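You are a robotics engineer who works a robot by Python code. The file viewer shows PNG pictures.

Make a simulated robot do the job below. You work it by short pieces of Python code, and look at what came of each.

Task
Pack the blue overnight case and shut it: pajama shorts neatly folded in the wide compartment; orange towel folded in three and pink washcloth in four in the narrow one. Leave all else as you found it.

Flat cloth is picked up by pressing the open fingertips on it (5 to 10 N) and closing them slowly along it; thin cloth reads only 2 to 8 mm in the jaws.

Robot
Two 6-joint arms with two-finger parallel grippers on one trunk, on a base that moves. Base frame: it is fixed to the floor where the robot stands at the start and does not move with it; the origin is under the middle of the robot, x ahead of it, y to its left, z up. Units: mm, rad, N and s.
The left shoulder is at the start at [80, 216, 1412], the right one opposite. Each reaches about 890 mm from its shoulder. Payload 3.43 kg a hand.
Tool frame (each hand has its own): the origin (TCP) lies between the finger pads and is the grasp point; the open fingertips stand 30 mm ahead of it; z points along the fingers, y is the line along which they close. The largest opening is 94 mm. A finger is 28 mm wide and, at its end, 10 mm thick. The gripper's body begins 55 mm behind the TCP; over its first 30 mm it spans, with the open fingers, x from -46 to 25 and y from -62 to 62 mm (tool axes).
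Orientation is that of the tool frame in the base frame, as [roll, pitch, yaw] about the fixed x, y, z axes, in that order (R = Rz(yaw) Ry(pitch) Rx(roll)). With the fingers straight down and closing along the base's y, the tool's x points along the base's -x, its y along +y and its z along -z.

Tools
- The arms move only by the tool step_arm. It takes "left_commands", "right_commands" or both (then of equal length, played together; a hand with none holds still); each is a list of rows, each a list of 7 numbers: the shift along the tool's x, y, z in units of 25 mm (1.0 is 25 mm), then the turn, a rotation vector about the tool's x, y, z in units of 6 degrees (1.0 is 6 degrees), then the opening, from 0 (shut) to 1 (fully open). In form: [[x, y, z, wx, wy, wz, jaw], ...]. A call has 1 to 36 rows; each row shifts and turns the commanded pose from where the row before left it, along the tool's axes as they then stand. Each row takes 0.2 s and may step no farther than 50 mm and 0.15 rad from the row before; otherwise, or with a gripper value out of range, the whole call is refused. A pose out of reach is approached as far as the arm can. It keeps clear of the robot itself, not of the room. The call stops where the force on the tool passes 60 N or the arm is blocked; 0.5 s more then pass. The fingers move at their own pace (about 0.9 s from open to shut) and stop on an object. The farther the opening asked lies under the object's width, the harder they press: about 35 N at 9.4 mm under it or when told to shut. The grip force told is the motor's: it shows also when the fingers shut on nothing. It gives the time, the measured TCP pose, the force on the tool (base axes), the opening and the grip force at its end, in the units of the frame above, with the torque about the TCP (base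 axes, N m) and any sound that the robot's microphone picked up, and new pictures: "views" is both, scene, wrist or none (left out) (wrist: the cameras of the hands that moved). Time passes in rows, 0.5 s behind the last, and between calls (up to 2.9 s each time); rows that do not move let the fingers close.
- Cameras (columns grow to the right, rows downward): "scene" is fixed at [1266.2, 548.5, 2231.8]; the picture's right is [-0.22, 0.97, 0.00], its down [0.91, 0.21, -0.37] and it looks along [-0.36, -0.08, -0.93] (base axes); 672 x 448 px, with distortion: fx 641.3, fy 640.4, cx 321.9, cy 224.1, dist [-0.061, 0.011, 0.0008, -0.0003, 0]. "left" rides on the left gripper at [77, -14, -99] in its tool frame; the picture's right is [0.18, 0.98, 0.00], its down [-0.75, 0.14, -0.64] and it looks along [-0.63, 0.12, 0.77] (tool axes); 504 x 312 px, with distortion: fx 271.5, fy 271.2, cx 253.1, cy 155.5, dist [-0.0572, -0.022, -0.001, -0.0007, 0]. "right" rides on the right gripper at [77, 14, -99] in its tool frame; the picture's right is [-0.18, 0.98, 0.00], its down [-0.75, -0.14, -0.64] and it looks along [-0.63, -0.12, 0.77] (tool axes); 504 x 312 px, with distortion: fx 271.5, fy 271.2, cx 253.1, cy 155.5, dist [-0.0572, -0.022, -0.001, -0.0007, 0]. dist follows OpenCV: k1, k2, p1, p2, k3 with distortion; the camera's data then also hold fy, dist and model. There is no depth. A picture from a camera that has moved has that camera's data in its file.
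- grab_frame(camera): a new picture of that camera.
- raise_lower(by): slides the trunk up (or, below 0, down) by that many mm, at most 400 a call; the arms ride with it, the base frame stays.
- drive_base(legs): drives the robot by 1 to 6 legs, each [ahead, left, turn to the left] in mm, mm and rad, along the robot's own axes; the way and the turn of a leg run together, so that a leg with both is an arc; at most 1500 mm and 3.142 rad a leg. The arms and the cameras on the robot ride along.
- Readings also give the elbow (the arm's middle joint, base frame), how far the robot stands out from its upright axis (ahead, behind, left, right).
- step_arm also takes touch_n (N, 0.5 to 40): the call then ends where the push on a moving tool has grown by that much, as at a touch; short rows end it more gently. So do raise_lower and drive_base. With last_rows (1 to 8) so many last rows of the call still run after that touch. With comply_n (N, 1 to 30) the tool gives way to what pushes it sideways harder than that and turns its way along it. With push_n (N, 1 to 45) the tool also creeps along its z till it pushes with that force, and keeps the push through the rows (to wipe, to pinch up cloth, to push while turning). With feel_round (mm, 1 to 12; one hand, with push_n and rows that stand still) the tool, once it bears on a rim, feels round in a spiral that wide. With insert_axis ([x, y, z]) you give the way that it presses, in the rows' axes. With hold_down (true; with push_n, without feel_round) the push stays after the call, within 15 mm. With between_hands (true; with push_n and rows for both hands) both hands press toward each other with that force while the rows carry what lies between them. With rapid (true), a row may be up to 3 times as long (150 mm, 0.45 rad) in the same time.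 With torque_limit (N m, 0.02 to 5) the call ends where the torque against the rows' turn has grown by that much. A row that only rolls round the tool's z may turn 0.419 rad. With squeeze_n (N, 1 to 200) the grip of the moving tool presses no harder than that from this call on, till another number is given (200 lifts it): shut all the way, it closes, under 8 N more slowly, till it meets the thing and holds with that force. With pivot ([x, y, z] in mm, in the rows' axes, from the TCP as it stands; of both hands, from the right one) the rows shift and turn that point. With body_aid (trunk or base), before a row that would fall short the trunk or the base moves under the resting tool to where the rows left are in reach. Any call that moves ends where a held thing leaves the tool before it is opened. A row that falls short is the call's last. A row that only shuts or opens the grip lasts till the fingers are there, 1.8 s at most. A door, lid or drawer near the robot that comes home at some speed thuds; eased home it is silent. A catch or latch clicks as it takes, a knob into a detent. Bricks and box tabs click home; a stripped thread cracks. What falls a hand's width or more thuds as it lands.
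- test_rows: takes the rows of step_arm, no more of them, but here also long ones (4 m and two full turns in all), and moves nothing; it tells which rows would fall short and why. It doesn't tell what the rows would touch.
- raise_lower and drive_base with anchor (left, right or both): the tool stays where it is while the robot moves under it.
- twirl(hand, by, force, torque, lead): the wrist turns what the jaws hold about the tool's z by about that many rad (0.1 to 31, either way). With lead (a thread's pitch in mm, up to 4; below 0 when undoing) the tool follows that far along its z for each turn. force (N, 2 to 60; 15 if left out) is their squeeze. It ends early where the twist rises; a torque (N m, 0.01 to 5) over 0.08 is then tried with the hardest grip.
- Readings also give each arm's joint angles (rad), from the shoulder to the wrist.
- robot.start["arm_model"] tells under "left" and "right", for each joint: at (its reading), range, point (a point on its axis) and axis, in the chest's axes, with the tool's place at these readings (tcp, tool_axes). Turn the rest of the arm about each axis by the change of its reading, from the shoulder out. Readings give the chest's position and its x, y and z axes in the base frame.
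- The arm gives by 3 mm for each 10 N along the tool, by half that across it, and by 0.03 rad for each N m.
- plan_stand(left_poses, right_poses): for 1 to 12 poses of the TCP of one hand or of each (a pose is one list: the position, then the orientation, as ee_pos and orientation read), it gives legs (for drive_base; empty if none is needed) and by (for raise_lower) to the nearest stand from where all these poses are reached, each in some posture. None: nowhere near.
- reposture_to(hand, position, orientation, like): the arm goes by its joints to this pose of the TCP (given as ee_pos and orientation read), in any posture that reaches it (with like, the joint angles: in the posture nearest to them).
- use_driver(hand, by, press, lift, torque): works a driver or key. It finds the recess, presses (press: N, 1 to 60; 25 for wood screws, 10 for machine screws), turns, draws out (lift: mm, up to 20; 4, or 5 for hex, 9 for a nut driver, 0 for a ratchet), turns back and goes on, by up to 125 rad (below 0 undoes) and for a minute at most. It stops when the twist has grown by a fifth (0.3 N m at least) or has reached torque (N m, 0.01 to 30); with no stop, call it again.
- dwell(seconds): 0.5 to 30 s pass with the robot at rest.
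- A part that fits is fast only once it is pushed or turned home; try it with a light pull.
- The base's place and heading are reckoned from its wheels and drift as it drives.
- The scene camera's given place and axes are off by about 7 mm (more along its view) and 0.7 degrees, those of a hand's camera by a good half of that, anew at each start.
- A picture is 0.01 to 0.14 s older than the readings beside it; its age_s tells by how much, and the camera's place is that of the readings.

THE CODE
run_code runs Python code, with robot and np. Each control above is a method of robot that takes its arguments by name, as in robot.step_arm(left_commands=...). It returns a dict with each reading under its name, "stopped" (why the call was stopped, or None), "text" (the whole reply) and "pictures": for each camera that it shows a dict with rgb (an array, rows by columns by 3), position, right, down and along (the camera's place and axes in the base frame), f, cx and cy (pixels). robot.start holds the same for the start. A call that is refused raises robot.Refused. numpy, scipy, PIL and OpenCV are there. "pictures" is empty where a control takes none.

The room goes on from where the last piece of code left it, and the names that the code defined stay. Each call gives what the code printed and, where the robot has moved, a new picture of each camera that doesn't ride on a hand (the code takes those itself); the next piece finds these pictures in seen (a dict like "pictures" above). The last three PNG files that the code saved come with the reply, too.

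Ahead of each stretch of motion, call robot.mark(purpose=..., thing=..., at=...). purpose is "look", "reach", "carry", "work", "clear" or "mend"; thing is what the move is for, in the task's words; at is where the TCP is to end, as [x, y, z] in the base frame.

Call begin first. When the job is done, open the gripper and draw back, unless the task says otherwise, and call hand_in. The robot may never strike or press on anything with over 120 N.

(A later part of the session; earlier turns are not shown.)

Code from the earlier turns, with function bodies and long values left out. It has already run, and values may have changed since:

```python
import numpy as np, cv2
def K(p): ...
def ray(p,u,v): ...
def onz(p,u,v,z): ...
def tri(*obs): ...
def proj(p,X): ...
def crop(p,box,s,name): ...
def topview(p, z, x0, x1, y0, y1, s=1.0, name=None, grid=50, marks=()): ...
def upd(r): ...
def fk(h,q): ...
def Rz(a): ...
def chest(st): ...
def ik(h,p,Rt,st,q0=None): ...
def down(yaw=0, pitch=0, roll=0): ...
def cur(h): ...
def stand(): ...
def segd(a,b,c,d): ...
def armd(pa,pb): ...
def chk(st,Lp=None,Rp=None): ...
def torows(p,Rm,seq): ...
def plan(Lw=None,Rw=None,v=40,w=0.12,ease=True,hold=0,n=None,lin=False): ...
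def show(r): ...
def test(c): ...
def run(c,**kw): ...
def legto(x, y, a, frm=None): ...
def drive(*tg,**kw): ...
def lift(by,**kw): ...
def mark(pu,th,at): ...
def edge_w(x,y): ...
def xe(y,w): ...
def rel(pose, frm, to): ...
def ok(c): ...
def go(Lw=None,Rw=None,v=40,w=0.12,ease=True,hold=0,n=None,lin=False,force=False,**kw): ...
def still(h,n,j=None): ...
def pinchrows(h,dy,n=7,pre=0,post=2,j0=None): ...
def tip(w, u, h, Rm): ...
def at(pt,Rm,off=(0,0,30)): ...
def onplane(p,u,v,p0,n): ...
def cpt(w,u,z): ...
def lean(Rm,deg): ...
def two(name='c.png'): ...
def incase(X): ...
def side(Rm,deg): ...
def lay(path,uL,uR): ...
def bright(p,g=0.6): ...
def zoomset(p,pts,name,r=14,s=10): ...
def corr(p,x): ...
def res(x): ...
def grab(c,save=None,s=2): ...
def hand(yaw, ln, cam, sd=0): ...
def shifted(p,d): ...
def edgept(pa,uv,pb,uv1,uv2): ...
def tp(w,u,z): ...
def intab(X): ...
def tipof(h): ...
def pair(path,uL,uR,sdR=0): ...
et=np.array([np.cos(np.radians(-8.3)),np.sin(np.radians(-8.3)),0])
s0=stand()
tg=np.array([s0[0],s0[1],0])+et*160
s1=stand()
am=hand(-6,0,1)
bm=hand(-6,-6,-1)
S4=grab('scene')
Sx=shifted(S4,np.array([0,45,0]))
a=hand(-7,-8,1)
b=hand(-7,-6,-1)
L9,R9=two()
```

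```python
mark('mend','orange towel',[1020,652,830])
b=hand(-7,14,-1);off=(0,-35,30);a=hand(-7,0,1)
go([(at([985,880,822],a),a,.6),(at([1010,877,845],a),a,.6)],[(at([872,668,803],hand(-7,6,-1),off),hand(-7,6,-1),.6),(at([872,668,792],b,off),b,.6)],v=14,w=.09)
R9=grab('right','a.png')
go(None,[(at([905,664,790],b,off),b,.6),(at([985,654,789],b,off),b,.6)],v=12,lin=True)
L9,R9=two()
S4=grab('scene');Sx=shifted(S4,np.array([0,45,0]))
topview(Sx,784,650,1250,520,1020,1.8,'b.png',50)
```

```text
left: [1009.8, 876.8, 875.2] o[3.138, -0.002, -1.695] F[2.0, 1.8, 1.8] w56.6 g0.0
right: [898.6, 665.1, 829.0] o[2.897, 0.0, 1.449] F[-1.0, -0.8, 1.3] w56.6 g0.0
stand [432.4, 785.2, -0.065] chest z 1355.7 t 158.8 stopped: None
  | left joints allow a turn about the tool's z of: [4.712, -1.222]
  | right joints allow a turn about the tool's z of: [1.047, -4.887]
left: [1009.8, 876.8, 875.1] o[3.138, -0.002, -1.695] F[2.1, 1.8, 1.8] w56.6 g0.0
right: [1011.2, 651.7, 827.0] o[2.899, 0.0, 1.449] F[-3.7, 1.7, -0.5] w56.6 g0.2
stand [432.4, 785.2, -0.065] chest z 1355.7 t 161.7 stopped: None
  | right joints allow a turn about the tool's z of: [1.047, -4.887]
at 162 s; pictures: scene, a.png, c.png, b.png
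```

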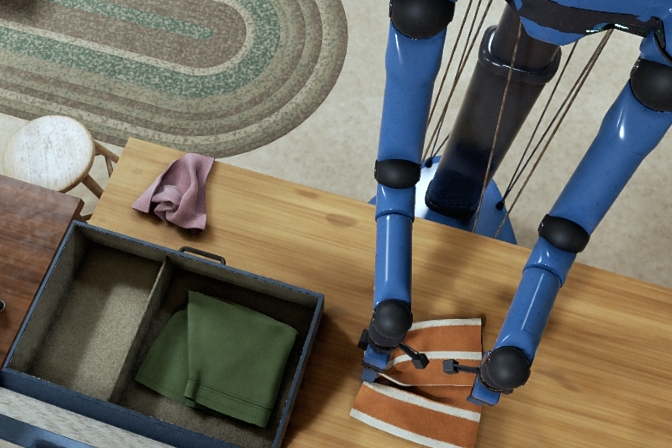

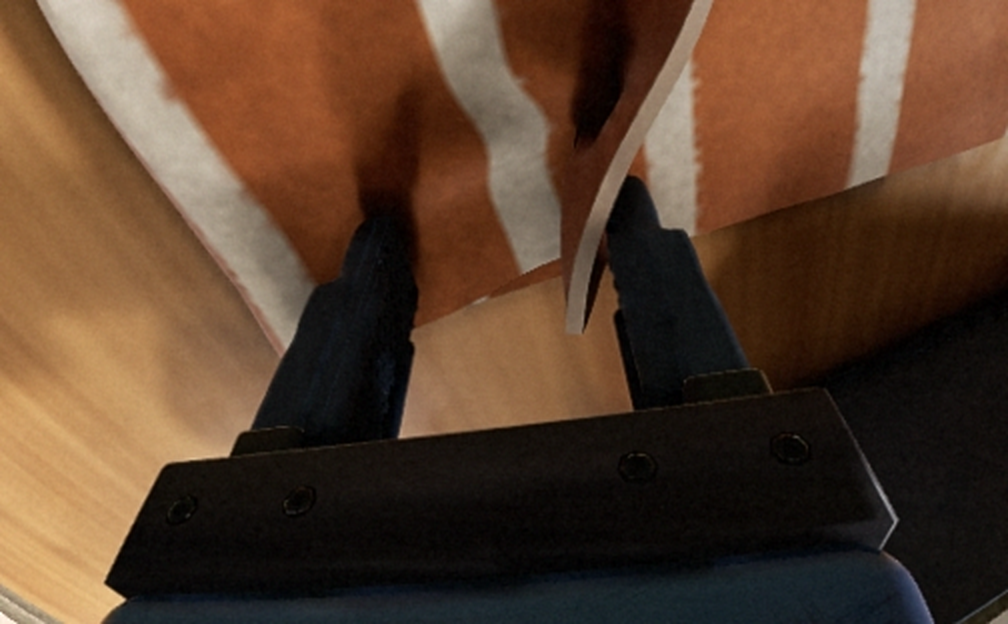

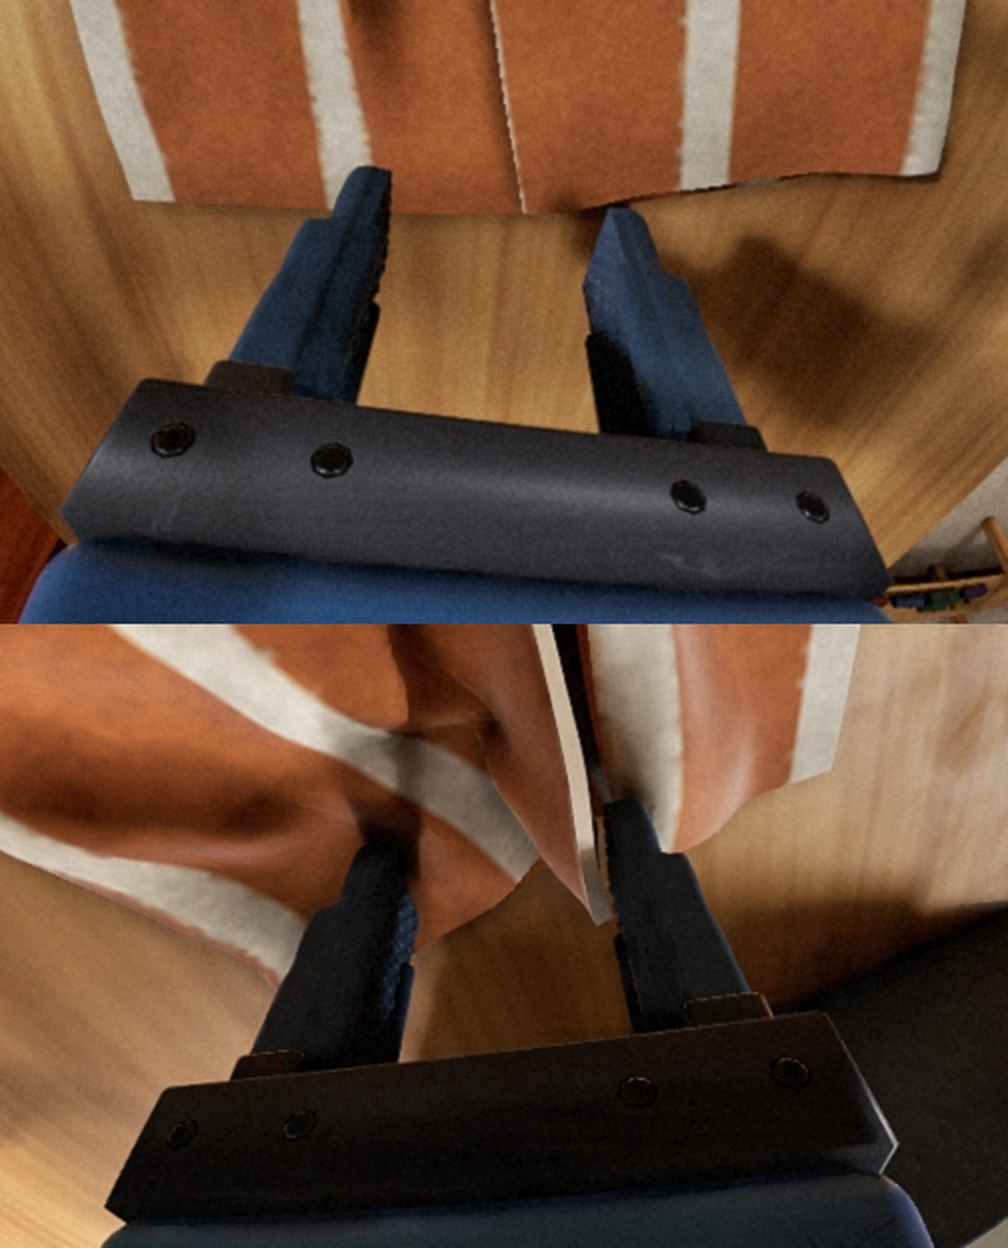

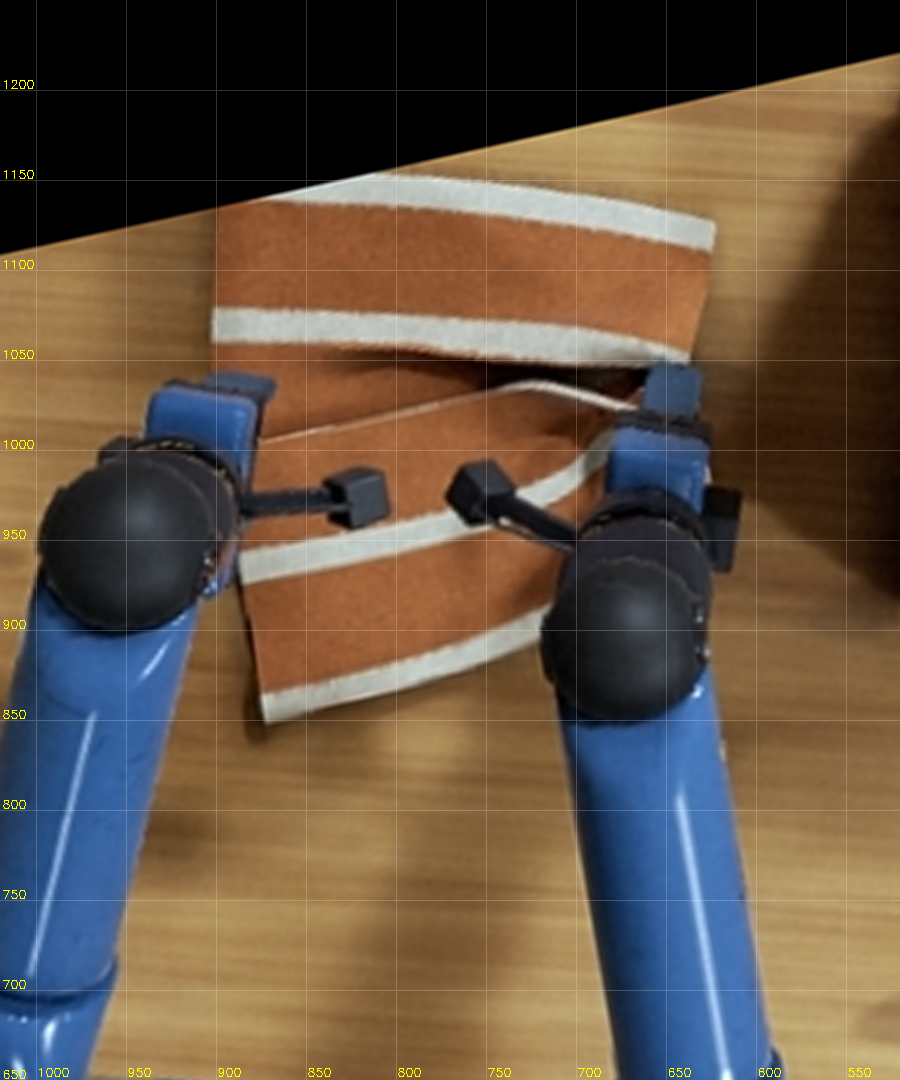

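```python
mark('mend','orange towel',[915,663,827])
go(None,[(at([890,666,788.5],b,off),b,.6)],v=12,lin=True)
L9,R9=two()
S4=grab('scene');Sx=shifted(S4,np.array([0,45,0]))
topview(Sx,784,650,1250,520,1020,1.8,'b.png',50)
```

```text
left: [1009.8, 876.8, 875.2] o[3.138, -0.002, -1.695] F[2.1, 1.8, 1.6] w56.6 g0.0
right: [916.8, 661.7, 826.3] o[2.897, 0.0, 1.449] F[0.5, -0.4, 0.9] w56.4 g0.0
stand [432.4, 785.2, -0.065] chest z 1355.7 t 163.9 stopped: None
  | right joints allow a turn about the tool's z of: [1.047, -4.887]
at 164 s; pictures: scene, c.png, b.png
```

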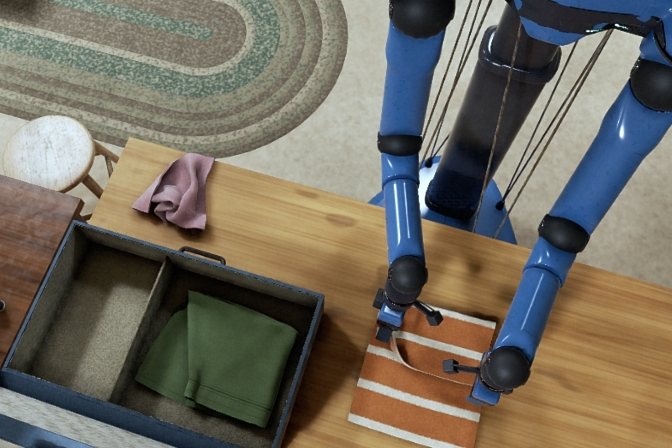

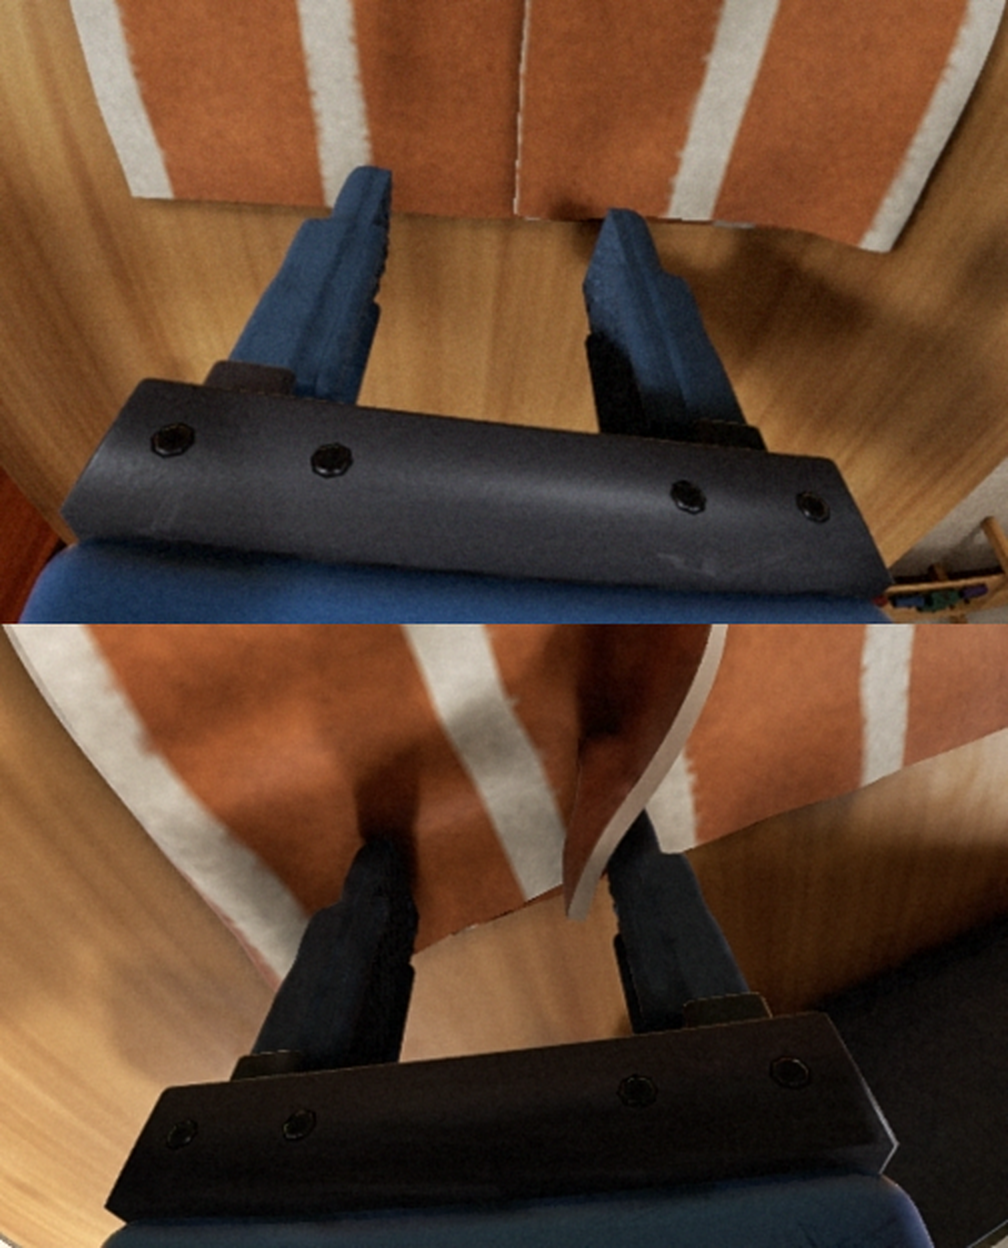

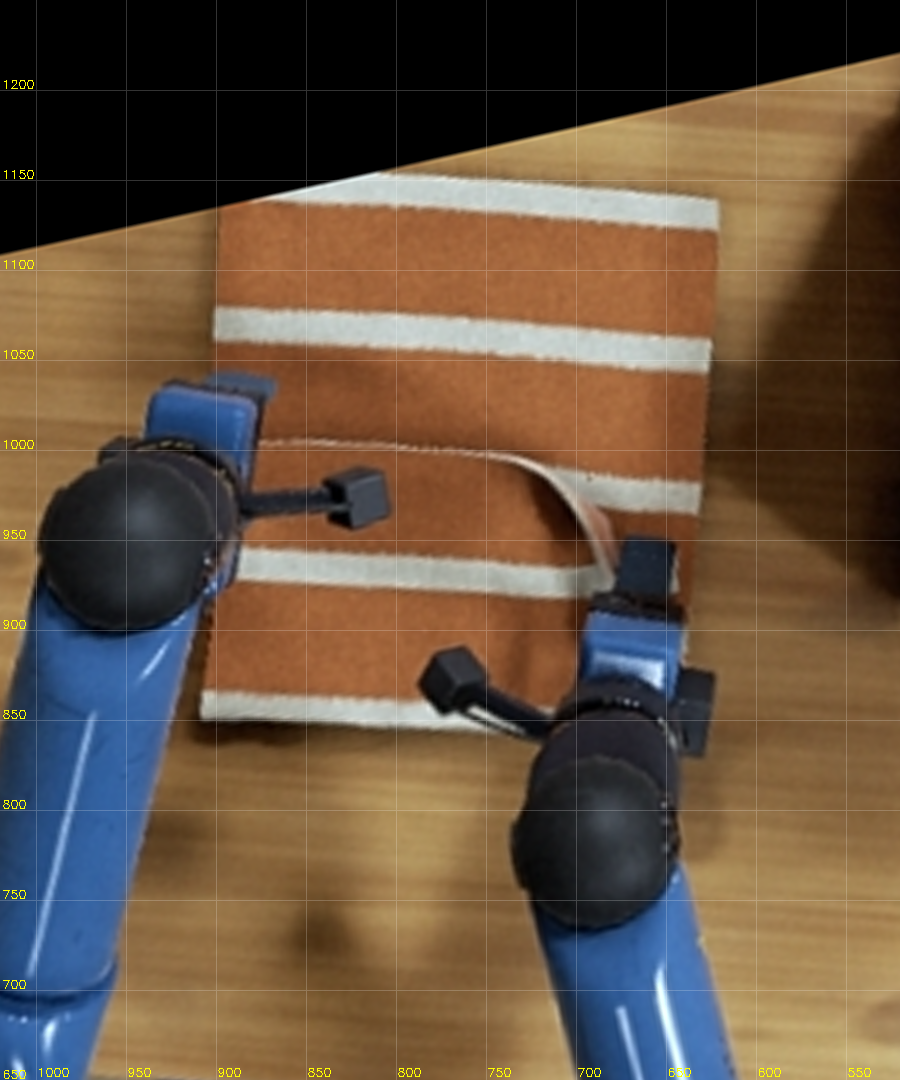

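```python
print('far left',onz(L9,66.5,99,784),'flap edge',onz(L9,258,107,789),'fold',onz(L9,445,125,795))
a=hand(-3.5,4,1);b2=hand(-3.5,4,-1)
mark('reach','orange towel',[1112,647,814])
pr_,_=cur('right')
go([(cur('left')[0]+[10,0,10],None,.55),(at([1060,877,885],a),a,.45),(at([1105,876,900],a),a,.45)],[(pr_+[4,0,22],b,.6),(at([990,655,880],hand(-5,12,-1)),hand(-5,12,-1),.5),(at([1092,648,900],b2),b2,.45)],v=32)
lift(-78)
L9,R9=two()
S4=grab('scene');Sx=shifted(S4,np.array([0,45,0]))
topview(Sx,784,650,1250,520,1020,1.8,'b.png',50)
```

```text
far left [1153.179  906.45   784.   ] flap edge [1000.36   903.364  789.   ] fold [847.098 906.109 795.   ]
left: [1102.4, 876.2, 930.2] o[-3.068, 0.005, -1.627] F[1.5, 0.2, 0.7] w43.9 g0.0
right: [1089.8, 649.3, 929.1] o[3.077, 0.005, 1.508] F[-1.7, -1.3, -1.9] w42.6 g0.1
stand [432.4, 785.1, -0.065] chest z 1355.7 t 166.1 stopped: None
  | left joints allow a turn about the tool's z of: [4.712, -1.222]
  | right joints allow a turn about the tool's z of: [1.222, -4.712]
left: [1102.2, 876.1, 852.5] o[-3.067, 0.005, -1.627] F[1.0, 0.6, 0.7] w43.9 g0.0
right: [1089.6, 649.2, 852.4] o[3.072, 0.005, 1.508] F[-1.9, 0.4, -0.3] w42.6 g0.1
stand [432.4, 785.2, -0.065] chest z 1274.5 t 167.6 stopped: None
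at 168 s; pictures: scene, c.png, b.png
```

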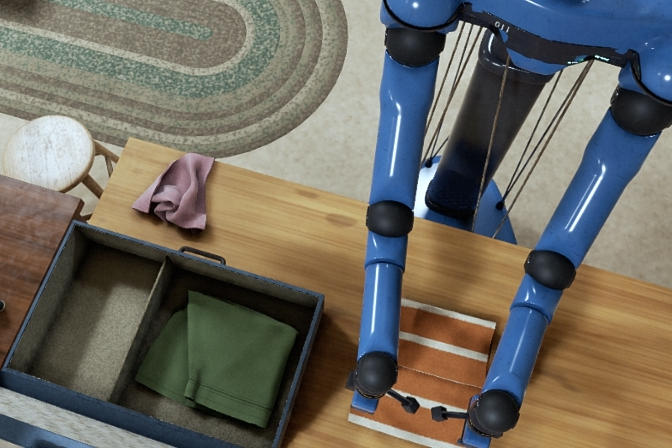

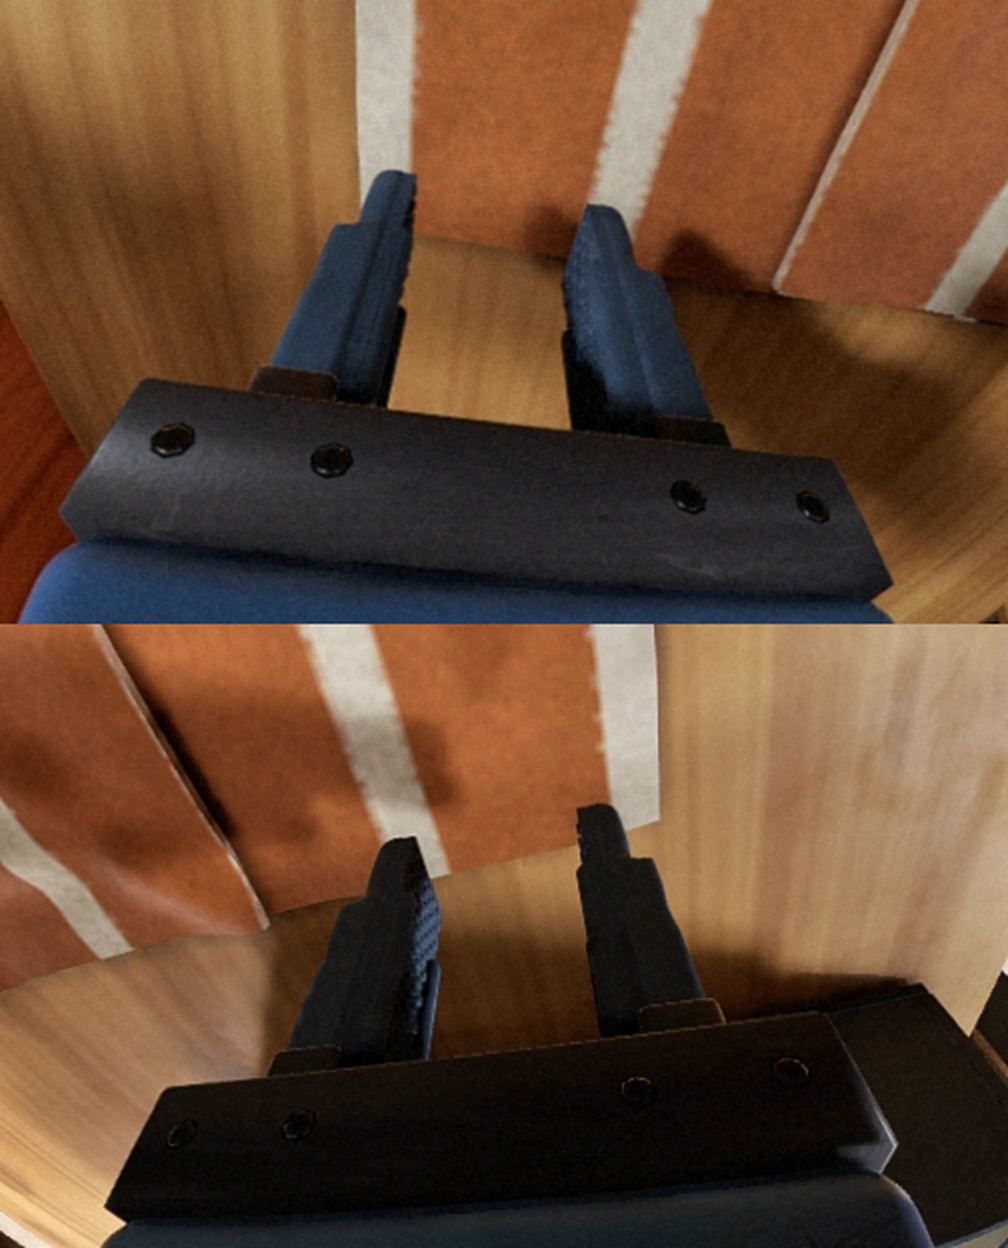

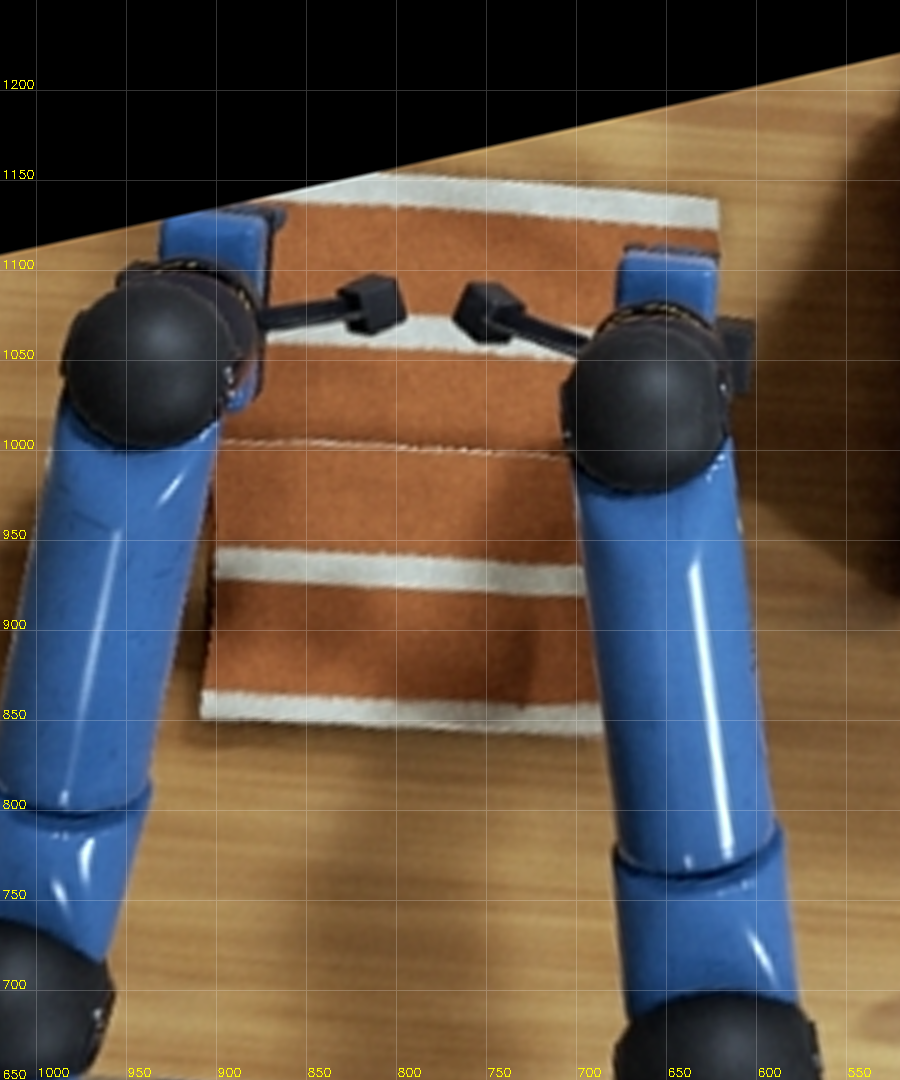

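```python
print('L edge',onz(L9,178,5,784),onz(L9,180,100,784),'L side',onz(L9,215,120,784),'flap',onz(L9,387,145,790))
print('R corner',onz(R9,329.5,98.5,784),'edge',onz(R9,327,3,784),'flap',onz(R9,135,151,790))
cR=onz(R9,329.5,98.5,784);eL=onz(L9,180,100,784);yL=onz(L9,215,120,784)[1]
a=hand(-3,0,1);b=hand(-3,0,-1)
tL=np.array([eL[0]-1-9-21.5,yL-24,790]);tR=np.array([cR[0]+1-9-21,cR[1]+25,790]);print(tL,tR)
go([(at(tL,a),a,.45)],[(at(tR,b),b,.45)],v=20)
r=run(dict(left_commands=still('left',6),right_commands=still('right',6)),push_n=7)
L9,R9=two()
```

```text
L edge [1151.926  833.954  784.   ] [1152.889  895.526  784.   ] L side [1127.522  907.902  784.   ] flap [1001.307  902.901  790.   ]
R corner [1145.539  628.137  784.   ] edge [1149.129  689.938  784.   ] flap [999.159 628.926 790.   ]
[1121.389  883.902  790.   ] [1116.539  653.137  790.   ]
left: [1121.2, 884.5, 819.2] o[3.14, -0.005, -1.627] F[2.6, 2.2, -0.3] w43.9 g0.1
right: [1116.3, 653.2, 819.0] o[3.141, 0.0, 1.522] F[-1.5, -1.9, -0.2] w42.6 g0.0
stand [432.4, 785.2, -0.065] chest z 1274.5 t 169.0 stopped: None
  | left joints allow a turn about the tool's z of: [4.712, -1.222]
  | right joints allow a turn about the tool's z of: [1.222, -4.712]
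left: [1121.7, 884.0, 813.8] o[-3.14, -0.002, -1.625] F[1.2, 2.0, 6.4] w42.9 g0.1
right: [1116.6, 653.2, 813.9] o[3.136, -0.002, 1.522] F[0.1, -1.0, 6.3] w42.6 g0.0
stand [432.4, 785.2, -0.065] chest z 1274.5 t 170.9 stopped: None
  | left_mean force: [2.92, 1.53, 4.56]
  | right_mean force: [-0.69, -1.18, 4.51]
  | left joints allow a turn about the tool's z of: [4.712, -1.222]
  | right joints allow a turn about the tool's z of: [1.222, -4.712]
at 171 s; pictures: scene, c.png
```

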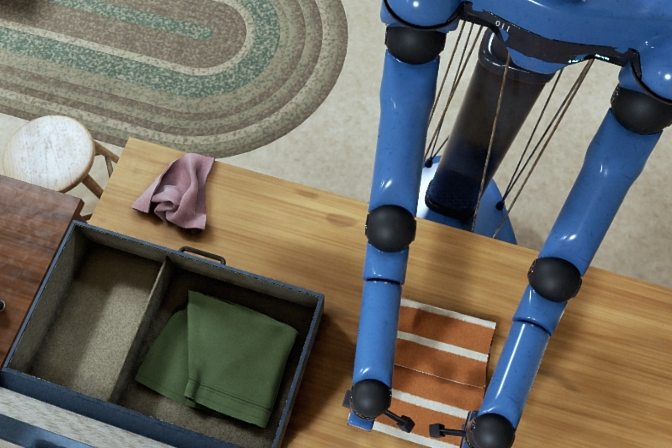

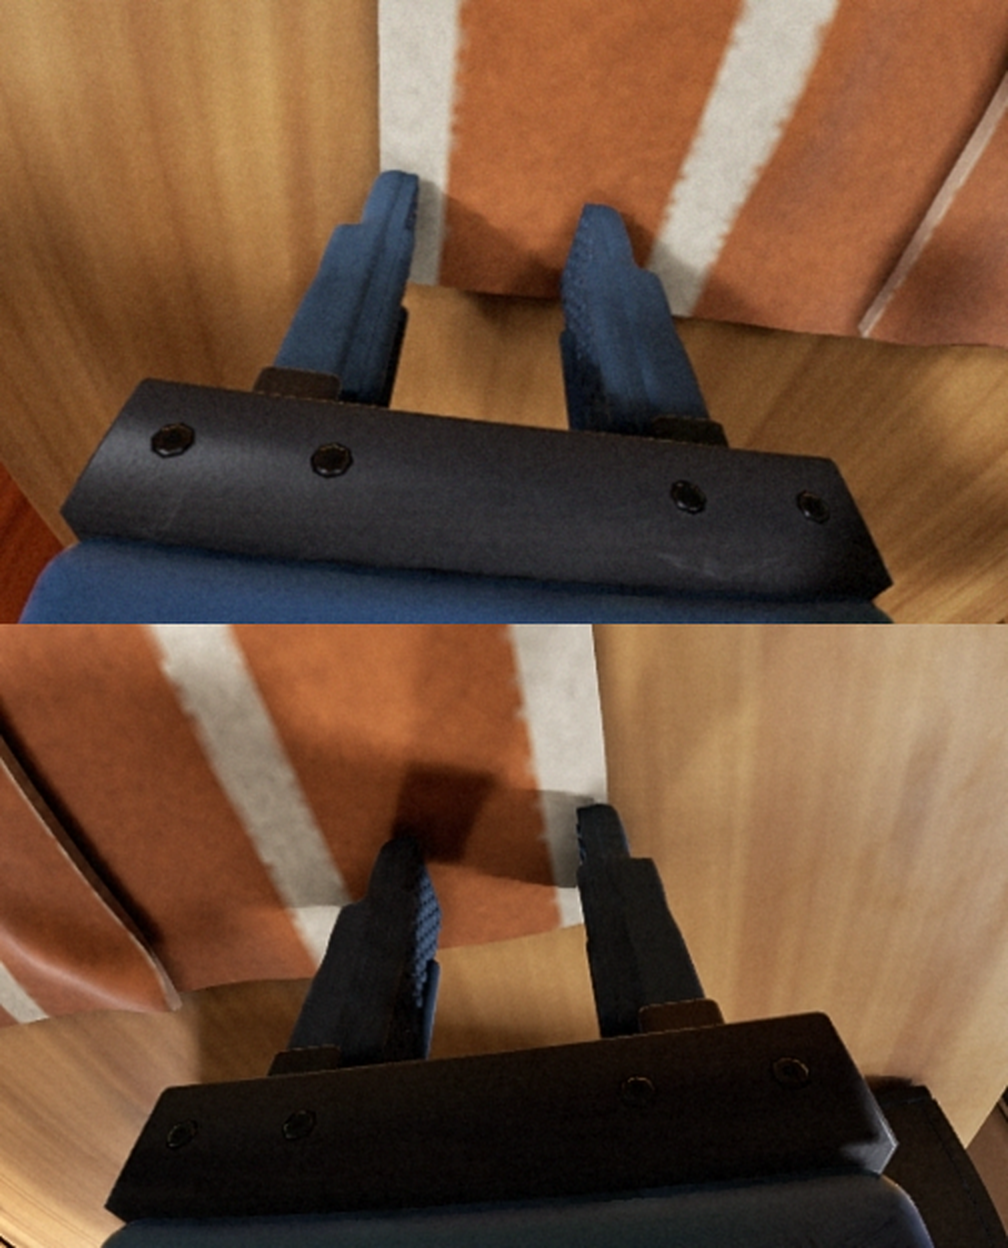

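```python
mark('work','orange towel',[895,662,822])
r=run(dict(left_commands=pinchrows('left',17,n=6),right_commands=pinchrows('right',-17,n=6)),push_n=7)
L9,R9=two()
for h in('left','right'): print(tipof(h))
a=hand(-3,48,1);b=hand(-3,48,-1)
chk(stand(),(at([900,895,810],a),a),(at([893,664,810],b),b))
```

```text
left: [1105.6, 885.0, 813.7] o[-3.14, -0.002, -1.623] F[3.7, 0.6, 7.1] w4.6 g34.7
right: [1101.1, 654.0, 813.6] o[3.131, -0.005, 1.52] F[2.8, -0.8, 7.4] w4.6 g34.6
stand [432.4, 785.2, -0.065] chest z 1274.5 t 173.2 stopped: None
  | left_mean force: [3.95, 0.64, 7.15]
  | right_mean force: [2.43, -1.3, 7.17]
  | left joints allow a turn about the tool's z of: [4.712, -1.222]
  | right joints allow a turn about the tool's z of: [1.222, -4.712]
[1105.645  884.938  783.7  ]
[1101.425  654.134  783.602]
   left err 0.0 [-0.36 -0.37  0.    2.2  -0.32 -1.05  1.99] elbow [ 438. 1036.  922.]
   right err 0.0 [-0.52 -0.29  0.    2.15 -0.41 -1.12  2.12] elbow [436. 534. 915.]
   gap 231
at 173 s; pictures: scene, c.png
```

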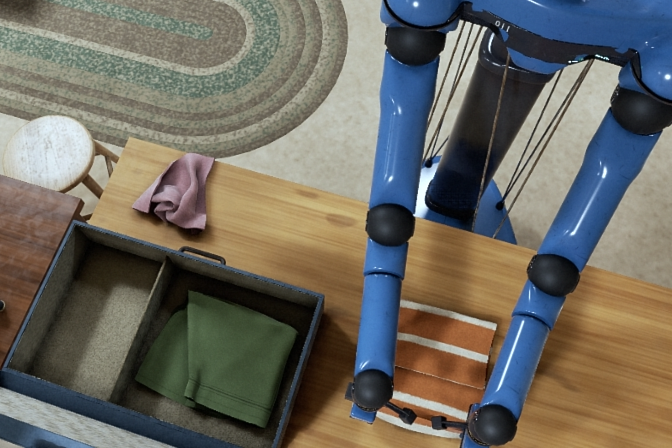

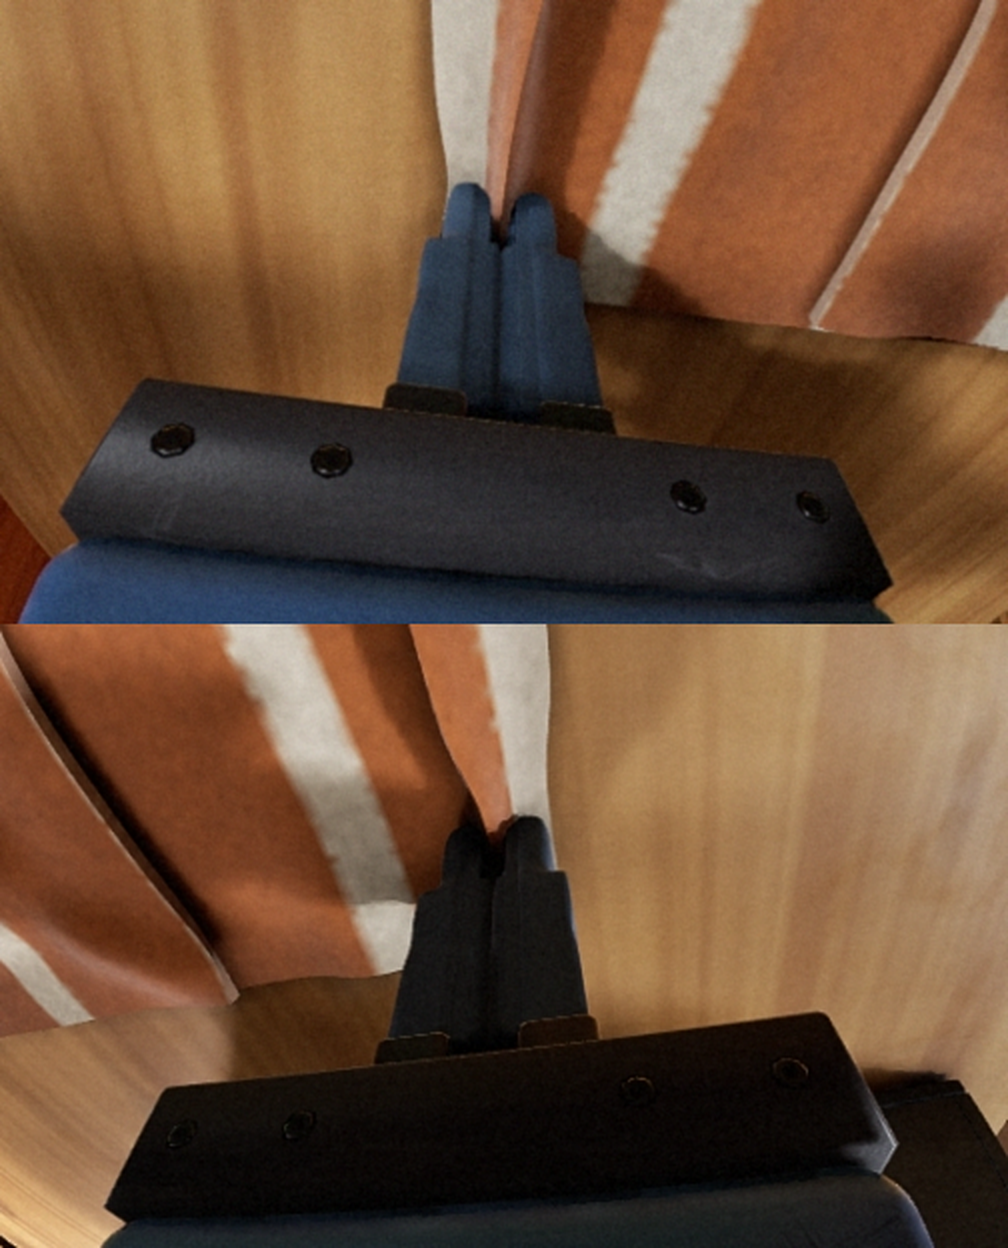

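```python
tL,tR=tipof('left'),tipof('right')
Lw=[];Rw=[]
for dx,z,ln in((-18,830,6),(-63,858,20),(-118,855,33),(-163,832,44),(-192,809,50)):
    a=hand(-2,ln,1);b=hand(-2,ln,-1)
    Lw.append((at([tL[0]+dx,tL[1]-dx*.015,z],a),a));Rw.append((at([tR[0]+dx,tR[1]-dx*.015+.5,z],b),b))
go(Lw,Rw,v=22,w=.09)
L9,R9=two()
S4=grab('scene');Sx=shifted(S4,np.array([0,45,0]))
topview(Sx,790,650,1250,520,1020,1.8,'b.png',50)
```

```text
left: [889.4, 888.4, 824.5] o[-2.276, 0.0, -1.604] F[2.2, 1.1, 3.1] w4.4 g34.4
right: [884.6, 658.1, 825.5] o[2.276, 0.002, 1.539] F[-0.7, 1.0, -1.0] w4.4 g35.0
stand [432.4, 785.2, -0.065] chest z 1274.5 t 176.7 stopped: None
  | left joints allow a turn about the tool's z of: [5.061, -0.873]
  | right joints allow a turn about the tool's z of: [0.873, -5.061]
at 177 s; pictures: scene, c.png, b.png
```

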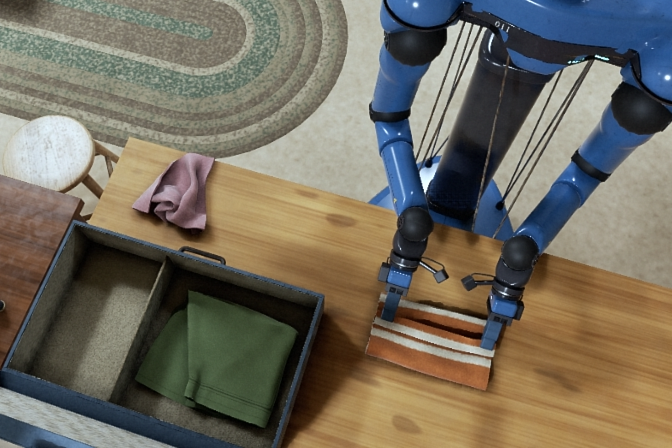

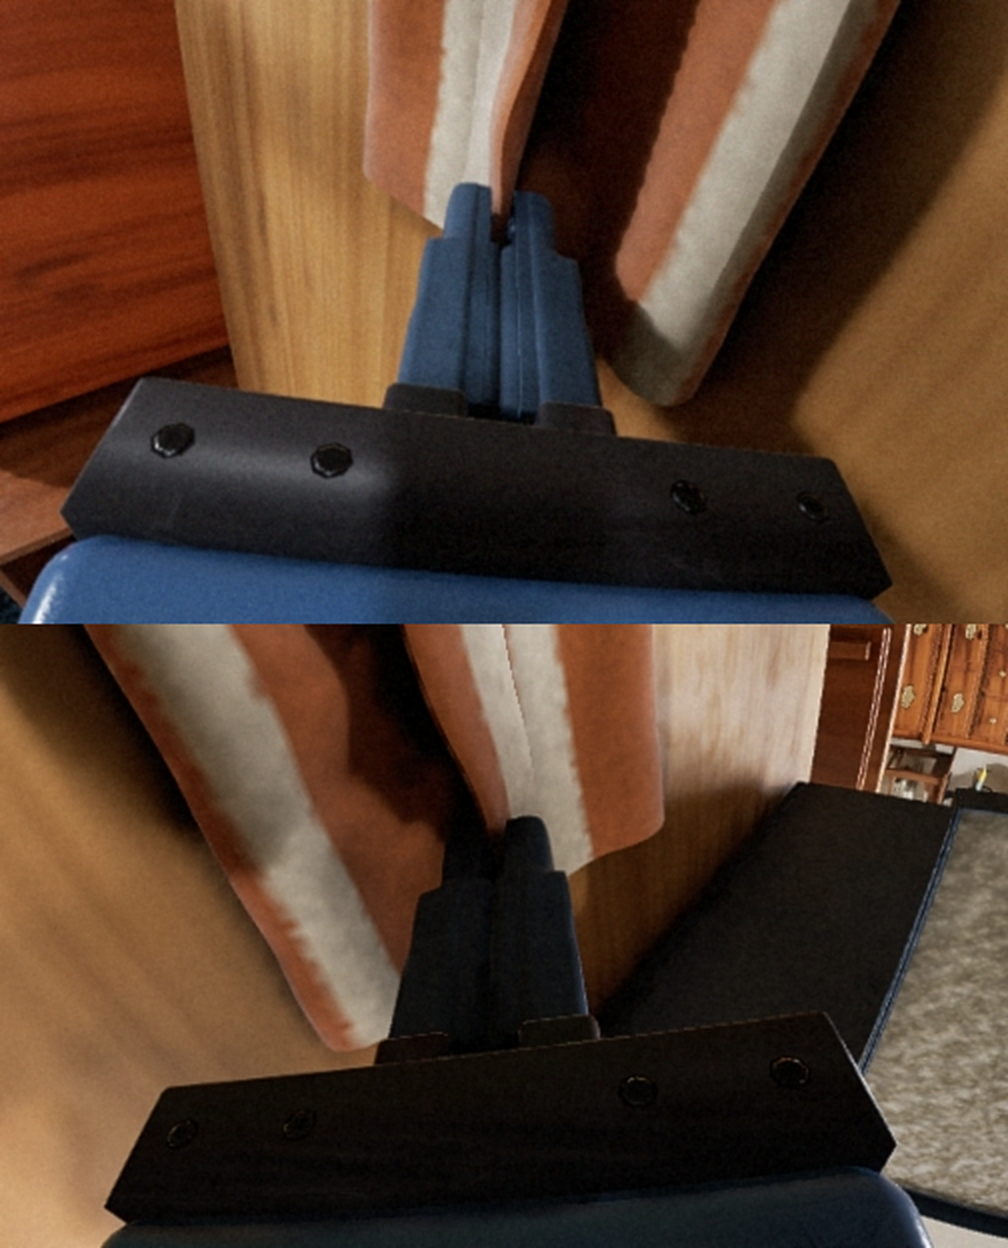

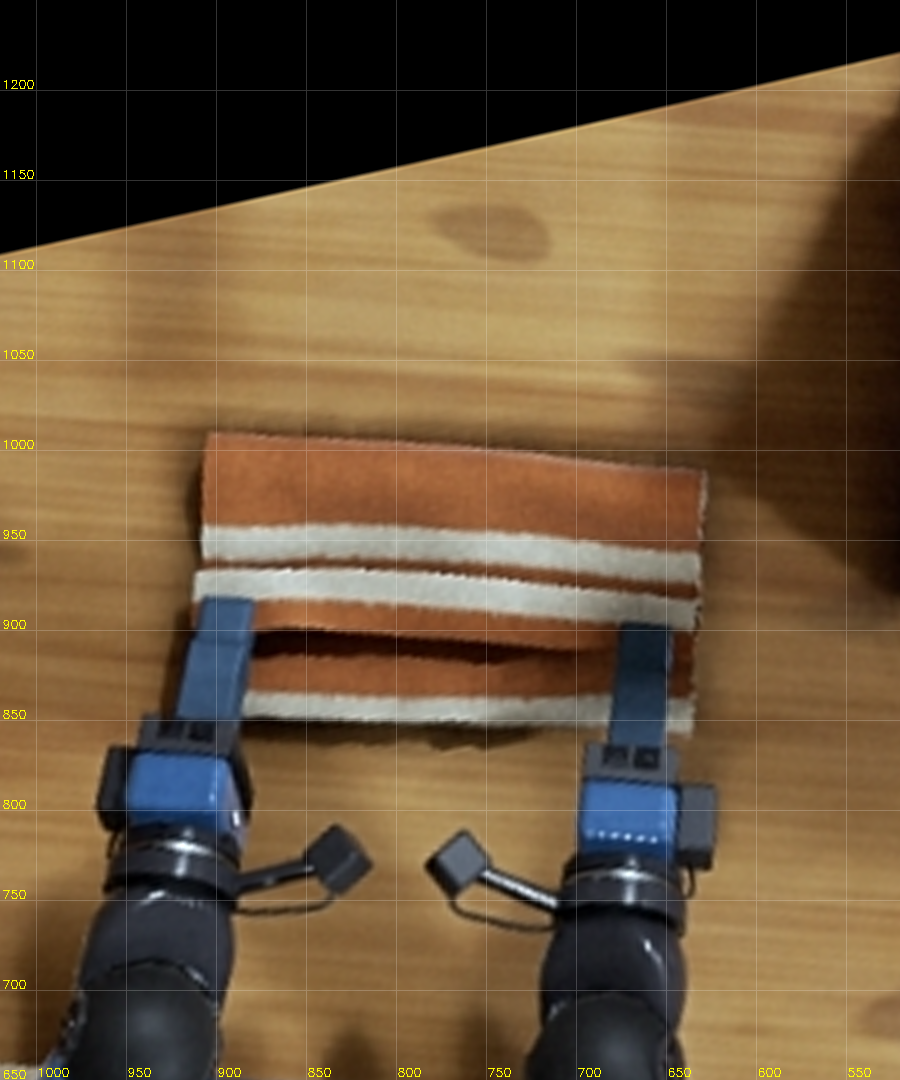

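```python
mark('clear','orange towel',[830,660,885])
tL,tR=tipof('left'),tipof('right')
a=hand(-2,50,1);b=hand(-2,50,-1);up=-a[:,1]
a2=hand(-2,38,1);b2=hand(-2,38,-1);a3=hand(-2,26,1);b3=hand(-2,26,-1)
go([(at(tL+up*23+[0,0,2],a),a,.5),(at(tL+[-42,1,32],a2),a2,.5),(at(tL+[-75,2,62],a3),a3,.5)],[(at(tR+up*23+[0,0,2],b),b,.5),(at(tR+[-42,1,32],b2),b2,.5),(at(tR+[-75,2,62],b3),b3,.5)],v=14,w=.08)
L9,R9=two()
S4=grab('scene');Sx=shifted(S4,np.array([0,45,0]))
topview(Sx,795,750,1100,560,980,2.5,'b.png',50)
```

```text
left: [823.7, 890.6, 892.8] o[-2.681, -0.002, -1.606] F[2.3, 0.3, 1.4] w46.5 g0.0
right: [819.9, 659.4, 895.0] o[2.686, 0.003, 1.539] F[-3.4, 1.7, -2.3] w46.7 g0.2
stand [432.4, 785.2, -0.065] chest z 1274.5 t 179.3 stopped: None
  | left joints allow a turn about the tool's z of: [4.887, -1.047]
  | right joints allow a turn about the tool's z of: [1.047, -4.887]
at 179 s; pictures: scene, c.png, b.png
```

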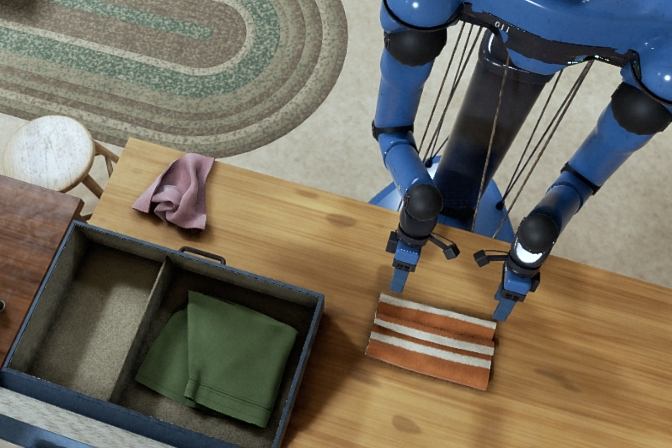

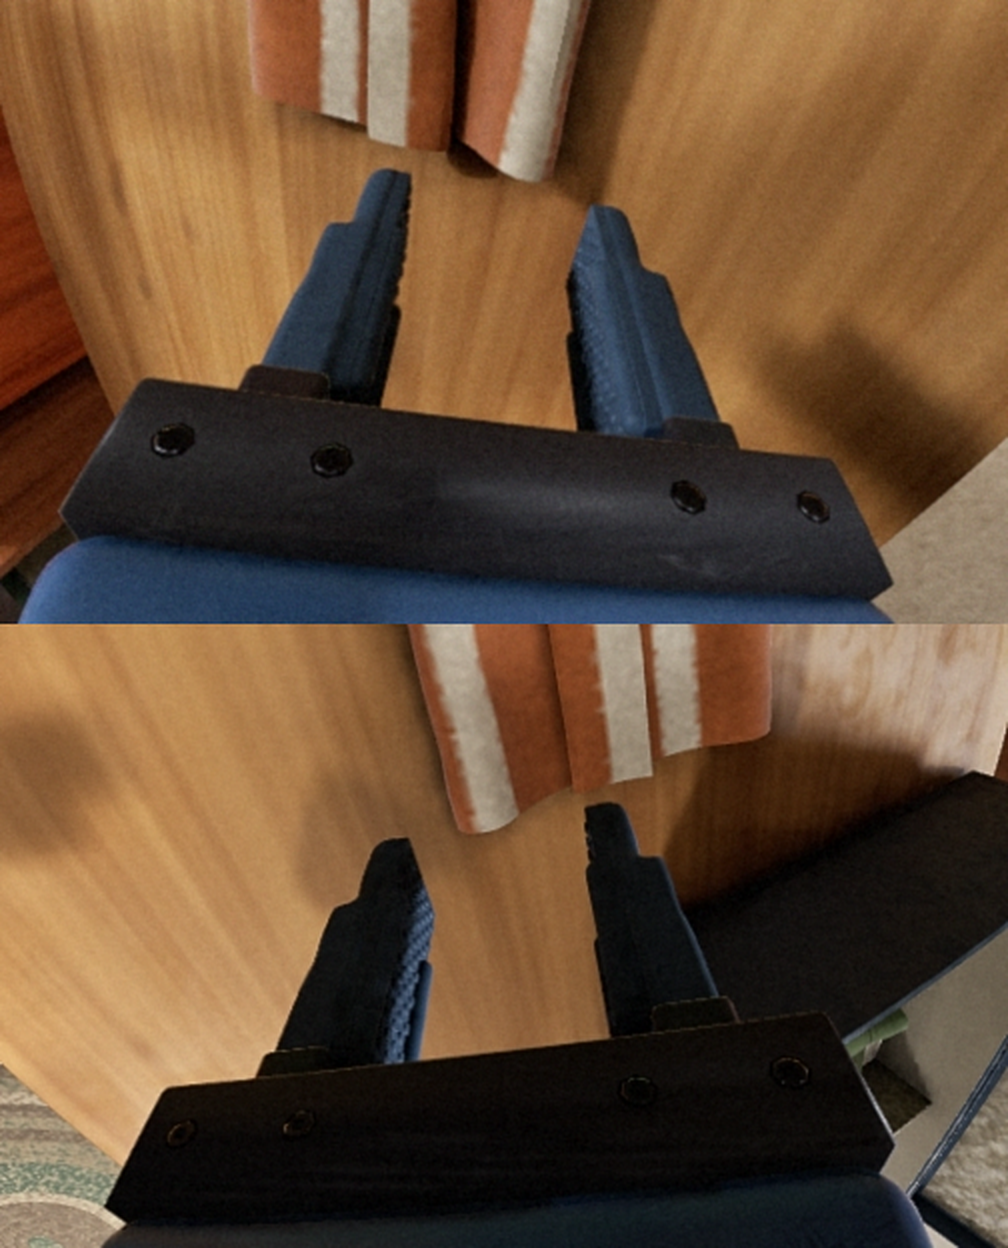

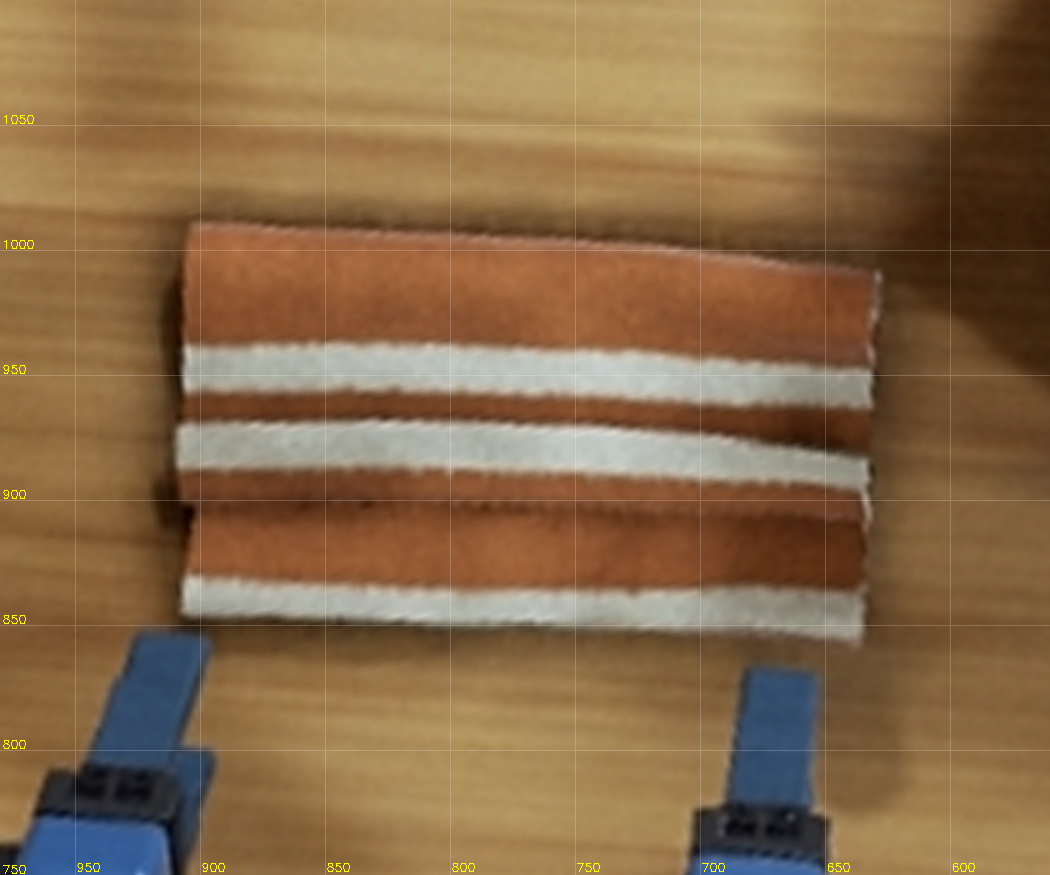

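```python
crop(S4,(355,280,520,400),8,'a.png')
crop(bright(L9,.7),(110,0,310,110),6,'b.png');crop(bright(R9,.7),(195,0,395,115),6,'c.png')
for h,sg in(('left',-1),('right',1)):
    p,Rm=cur(h);print(h,[((proj(Sx,p+Rm@np.array([x,sg*27,30]))[0]-[355,280])*8).round() for x in(-13,13)])
```

```text
left [array([1184.,  293.]), array([1090.,  269.])]
right [array([256.,  70.]), array([349.,  94.])]
at 179 s; pictures: a.png, b.png, c.png
```

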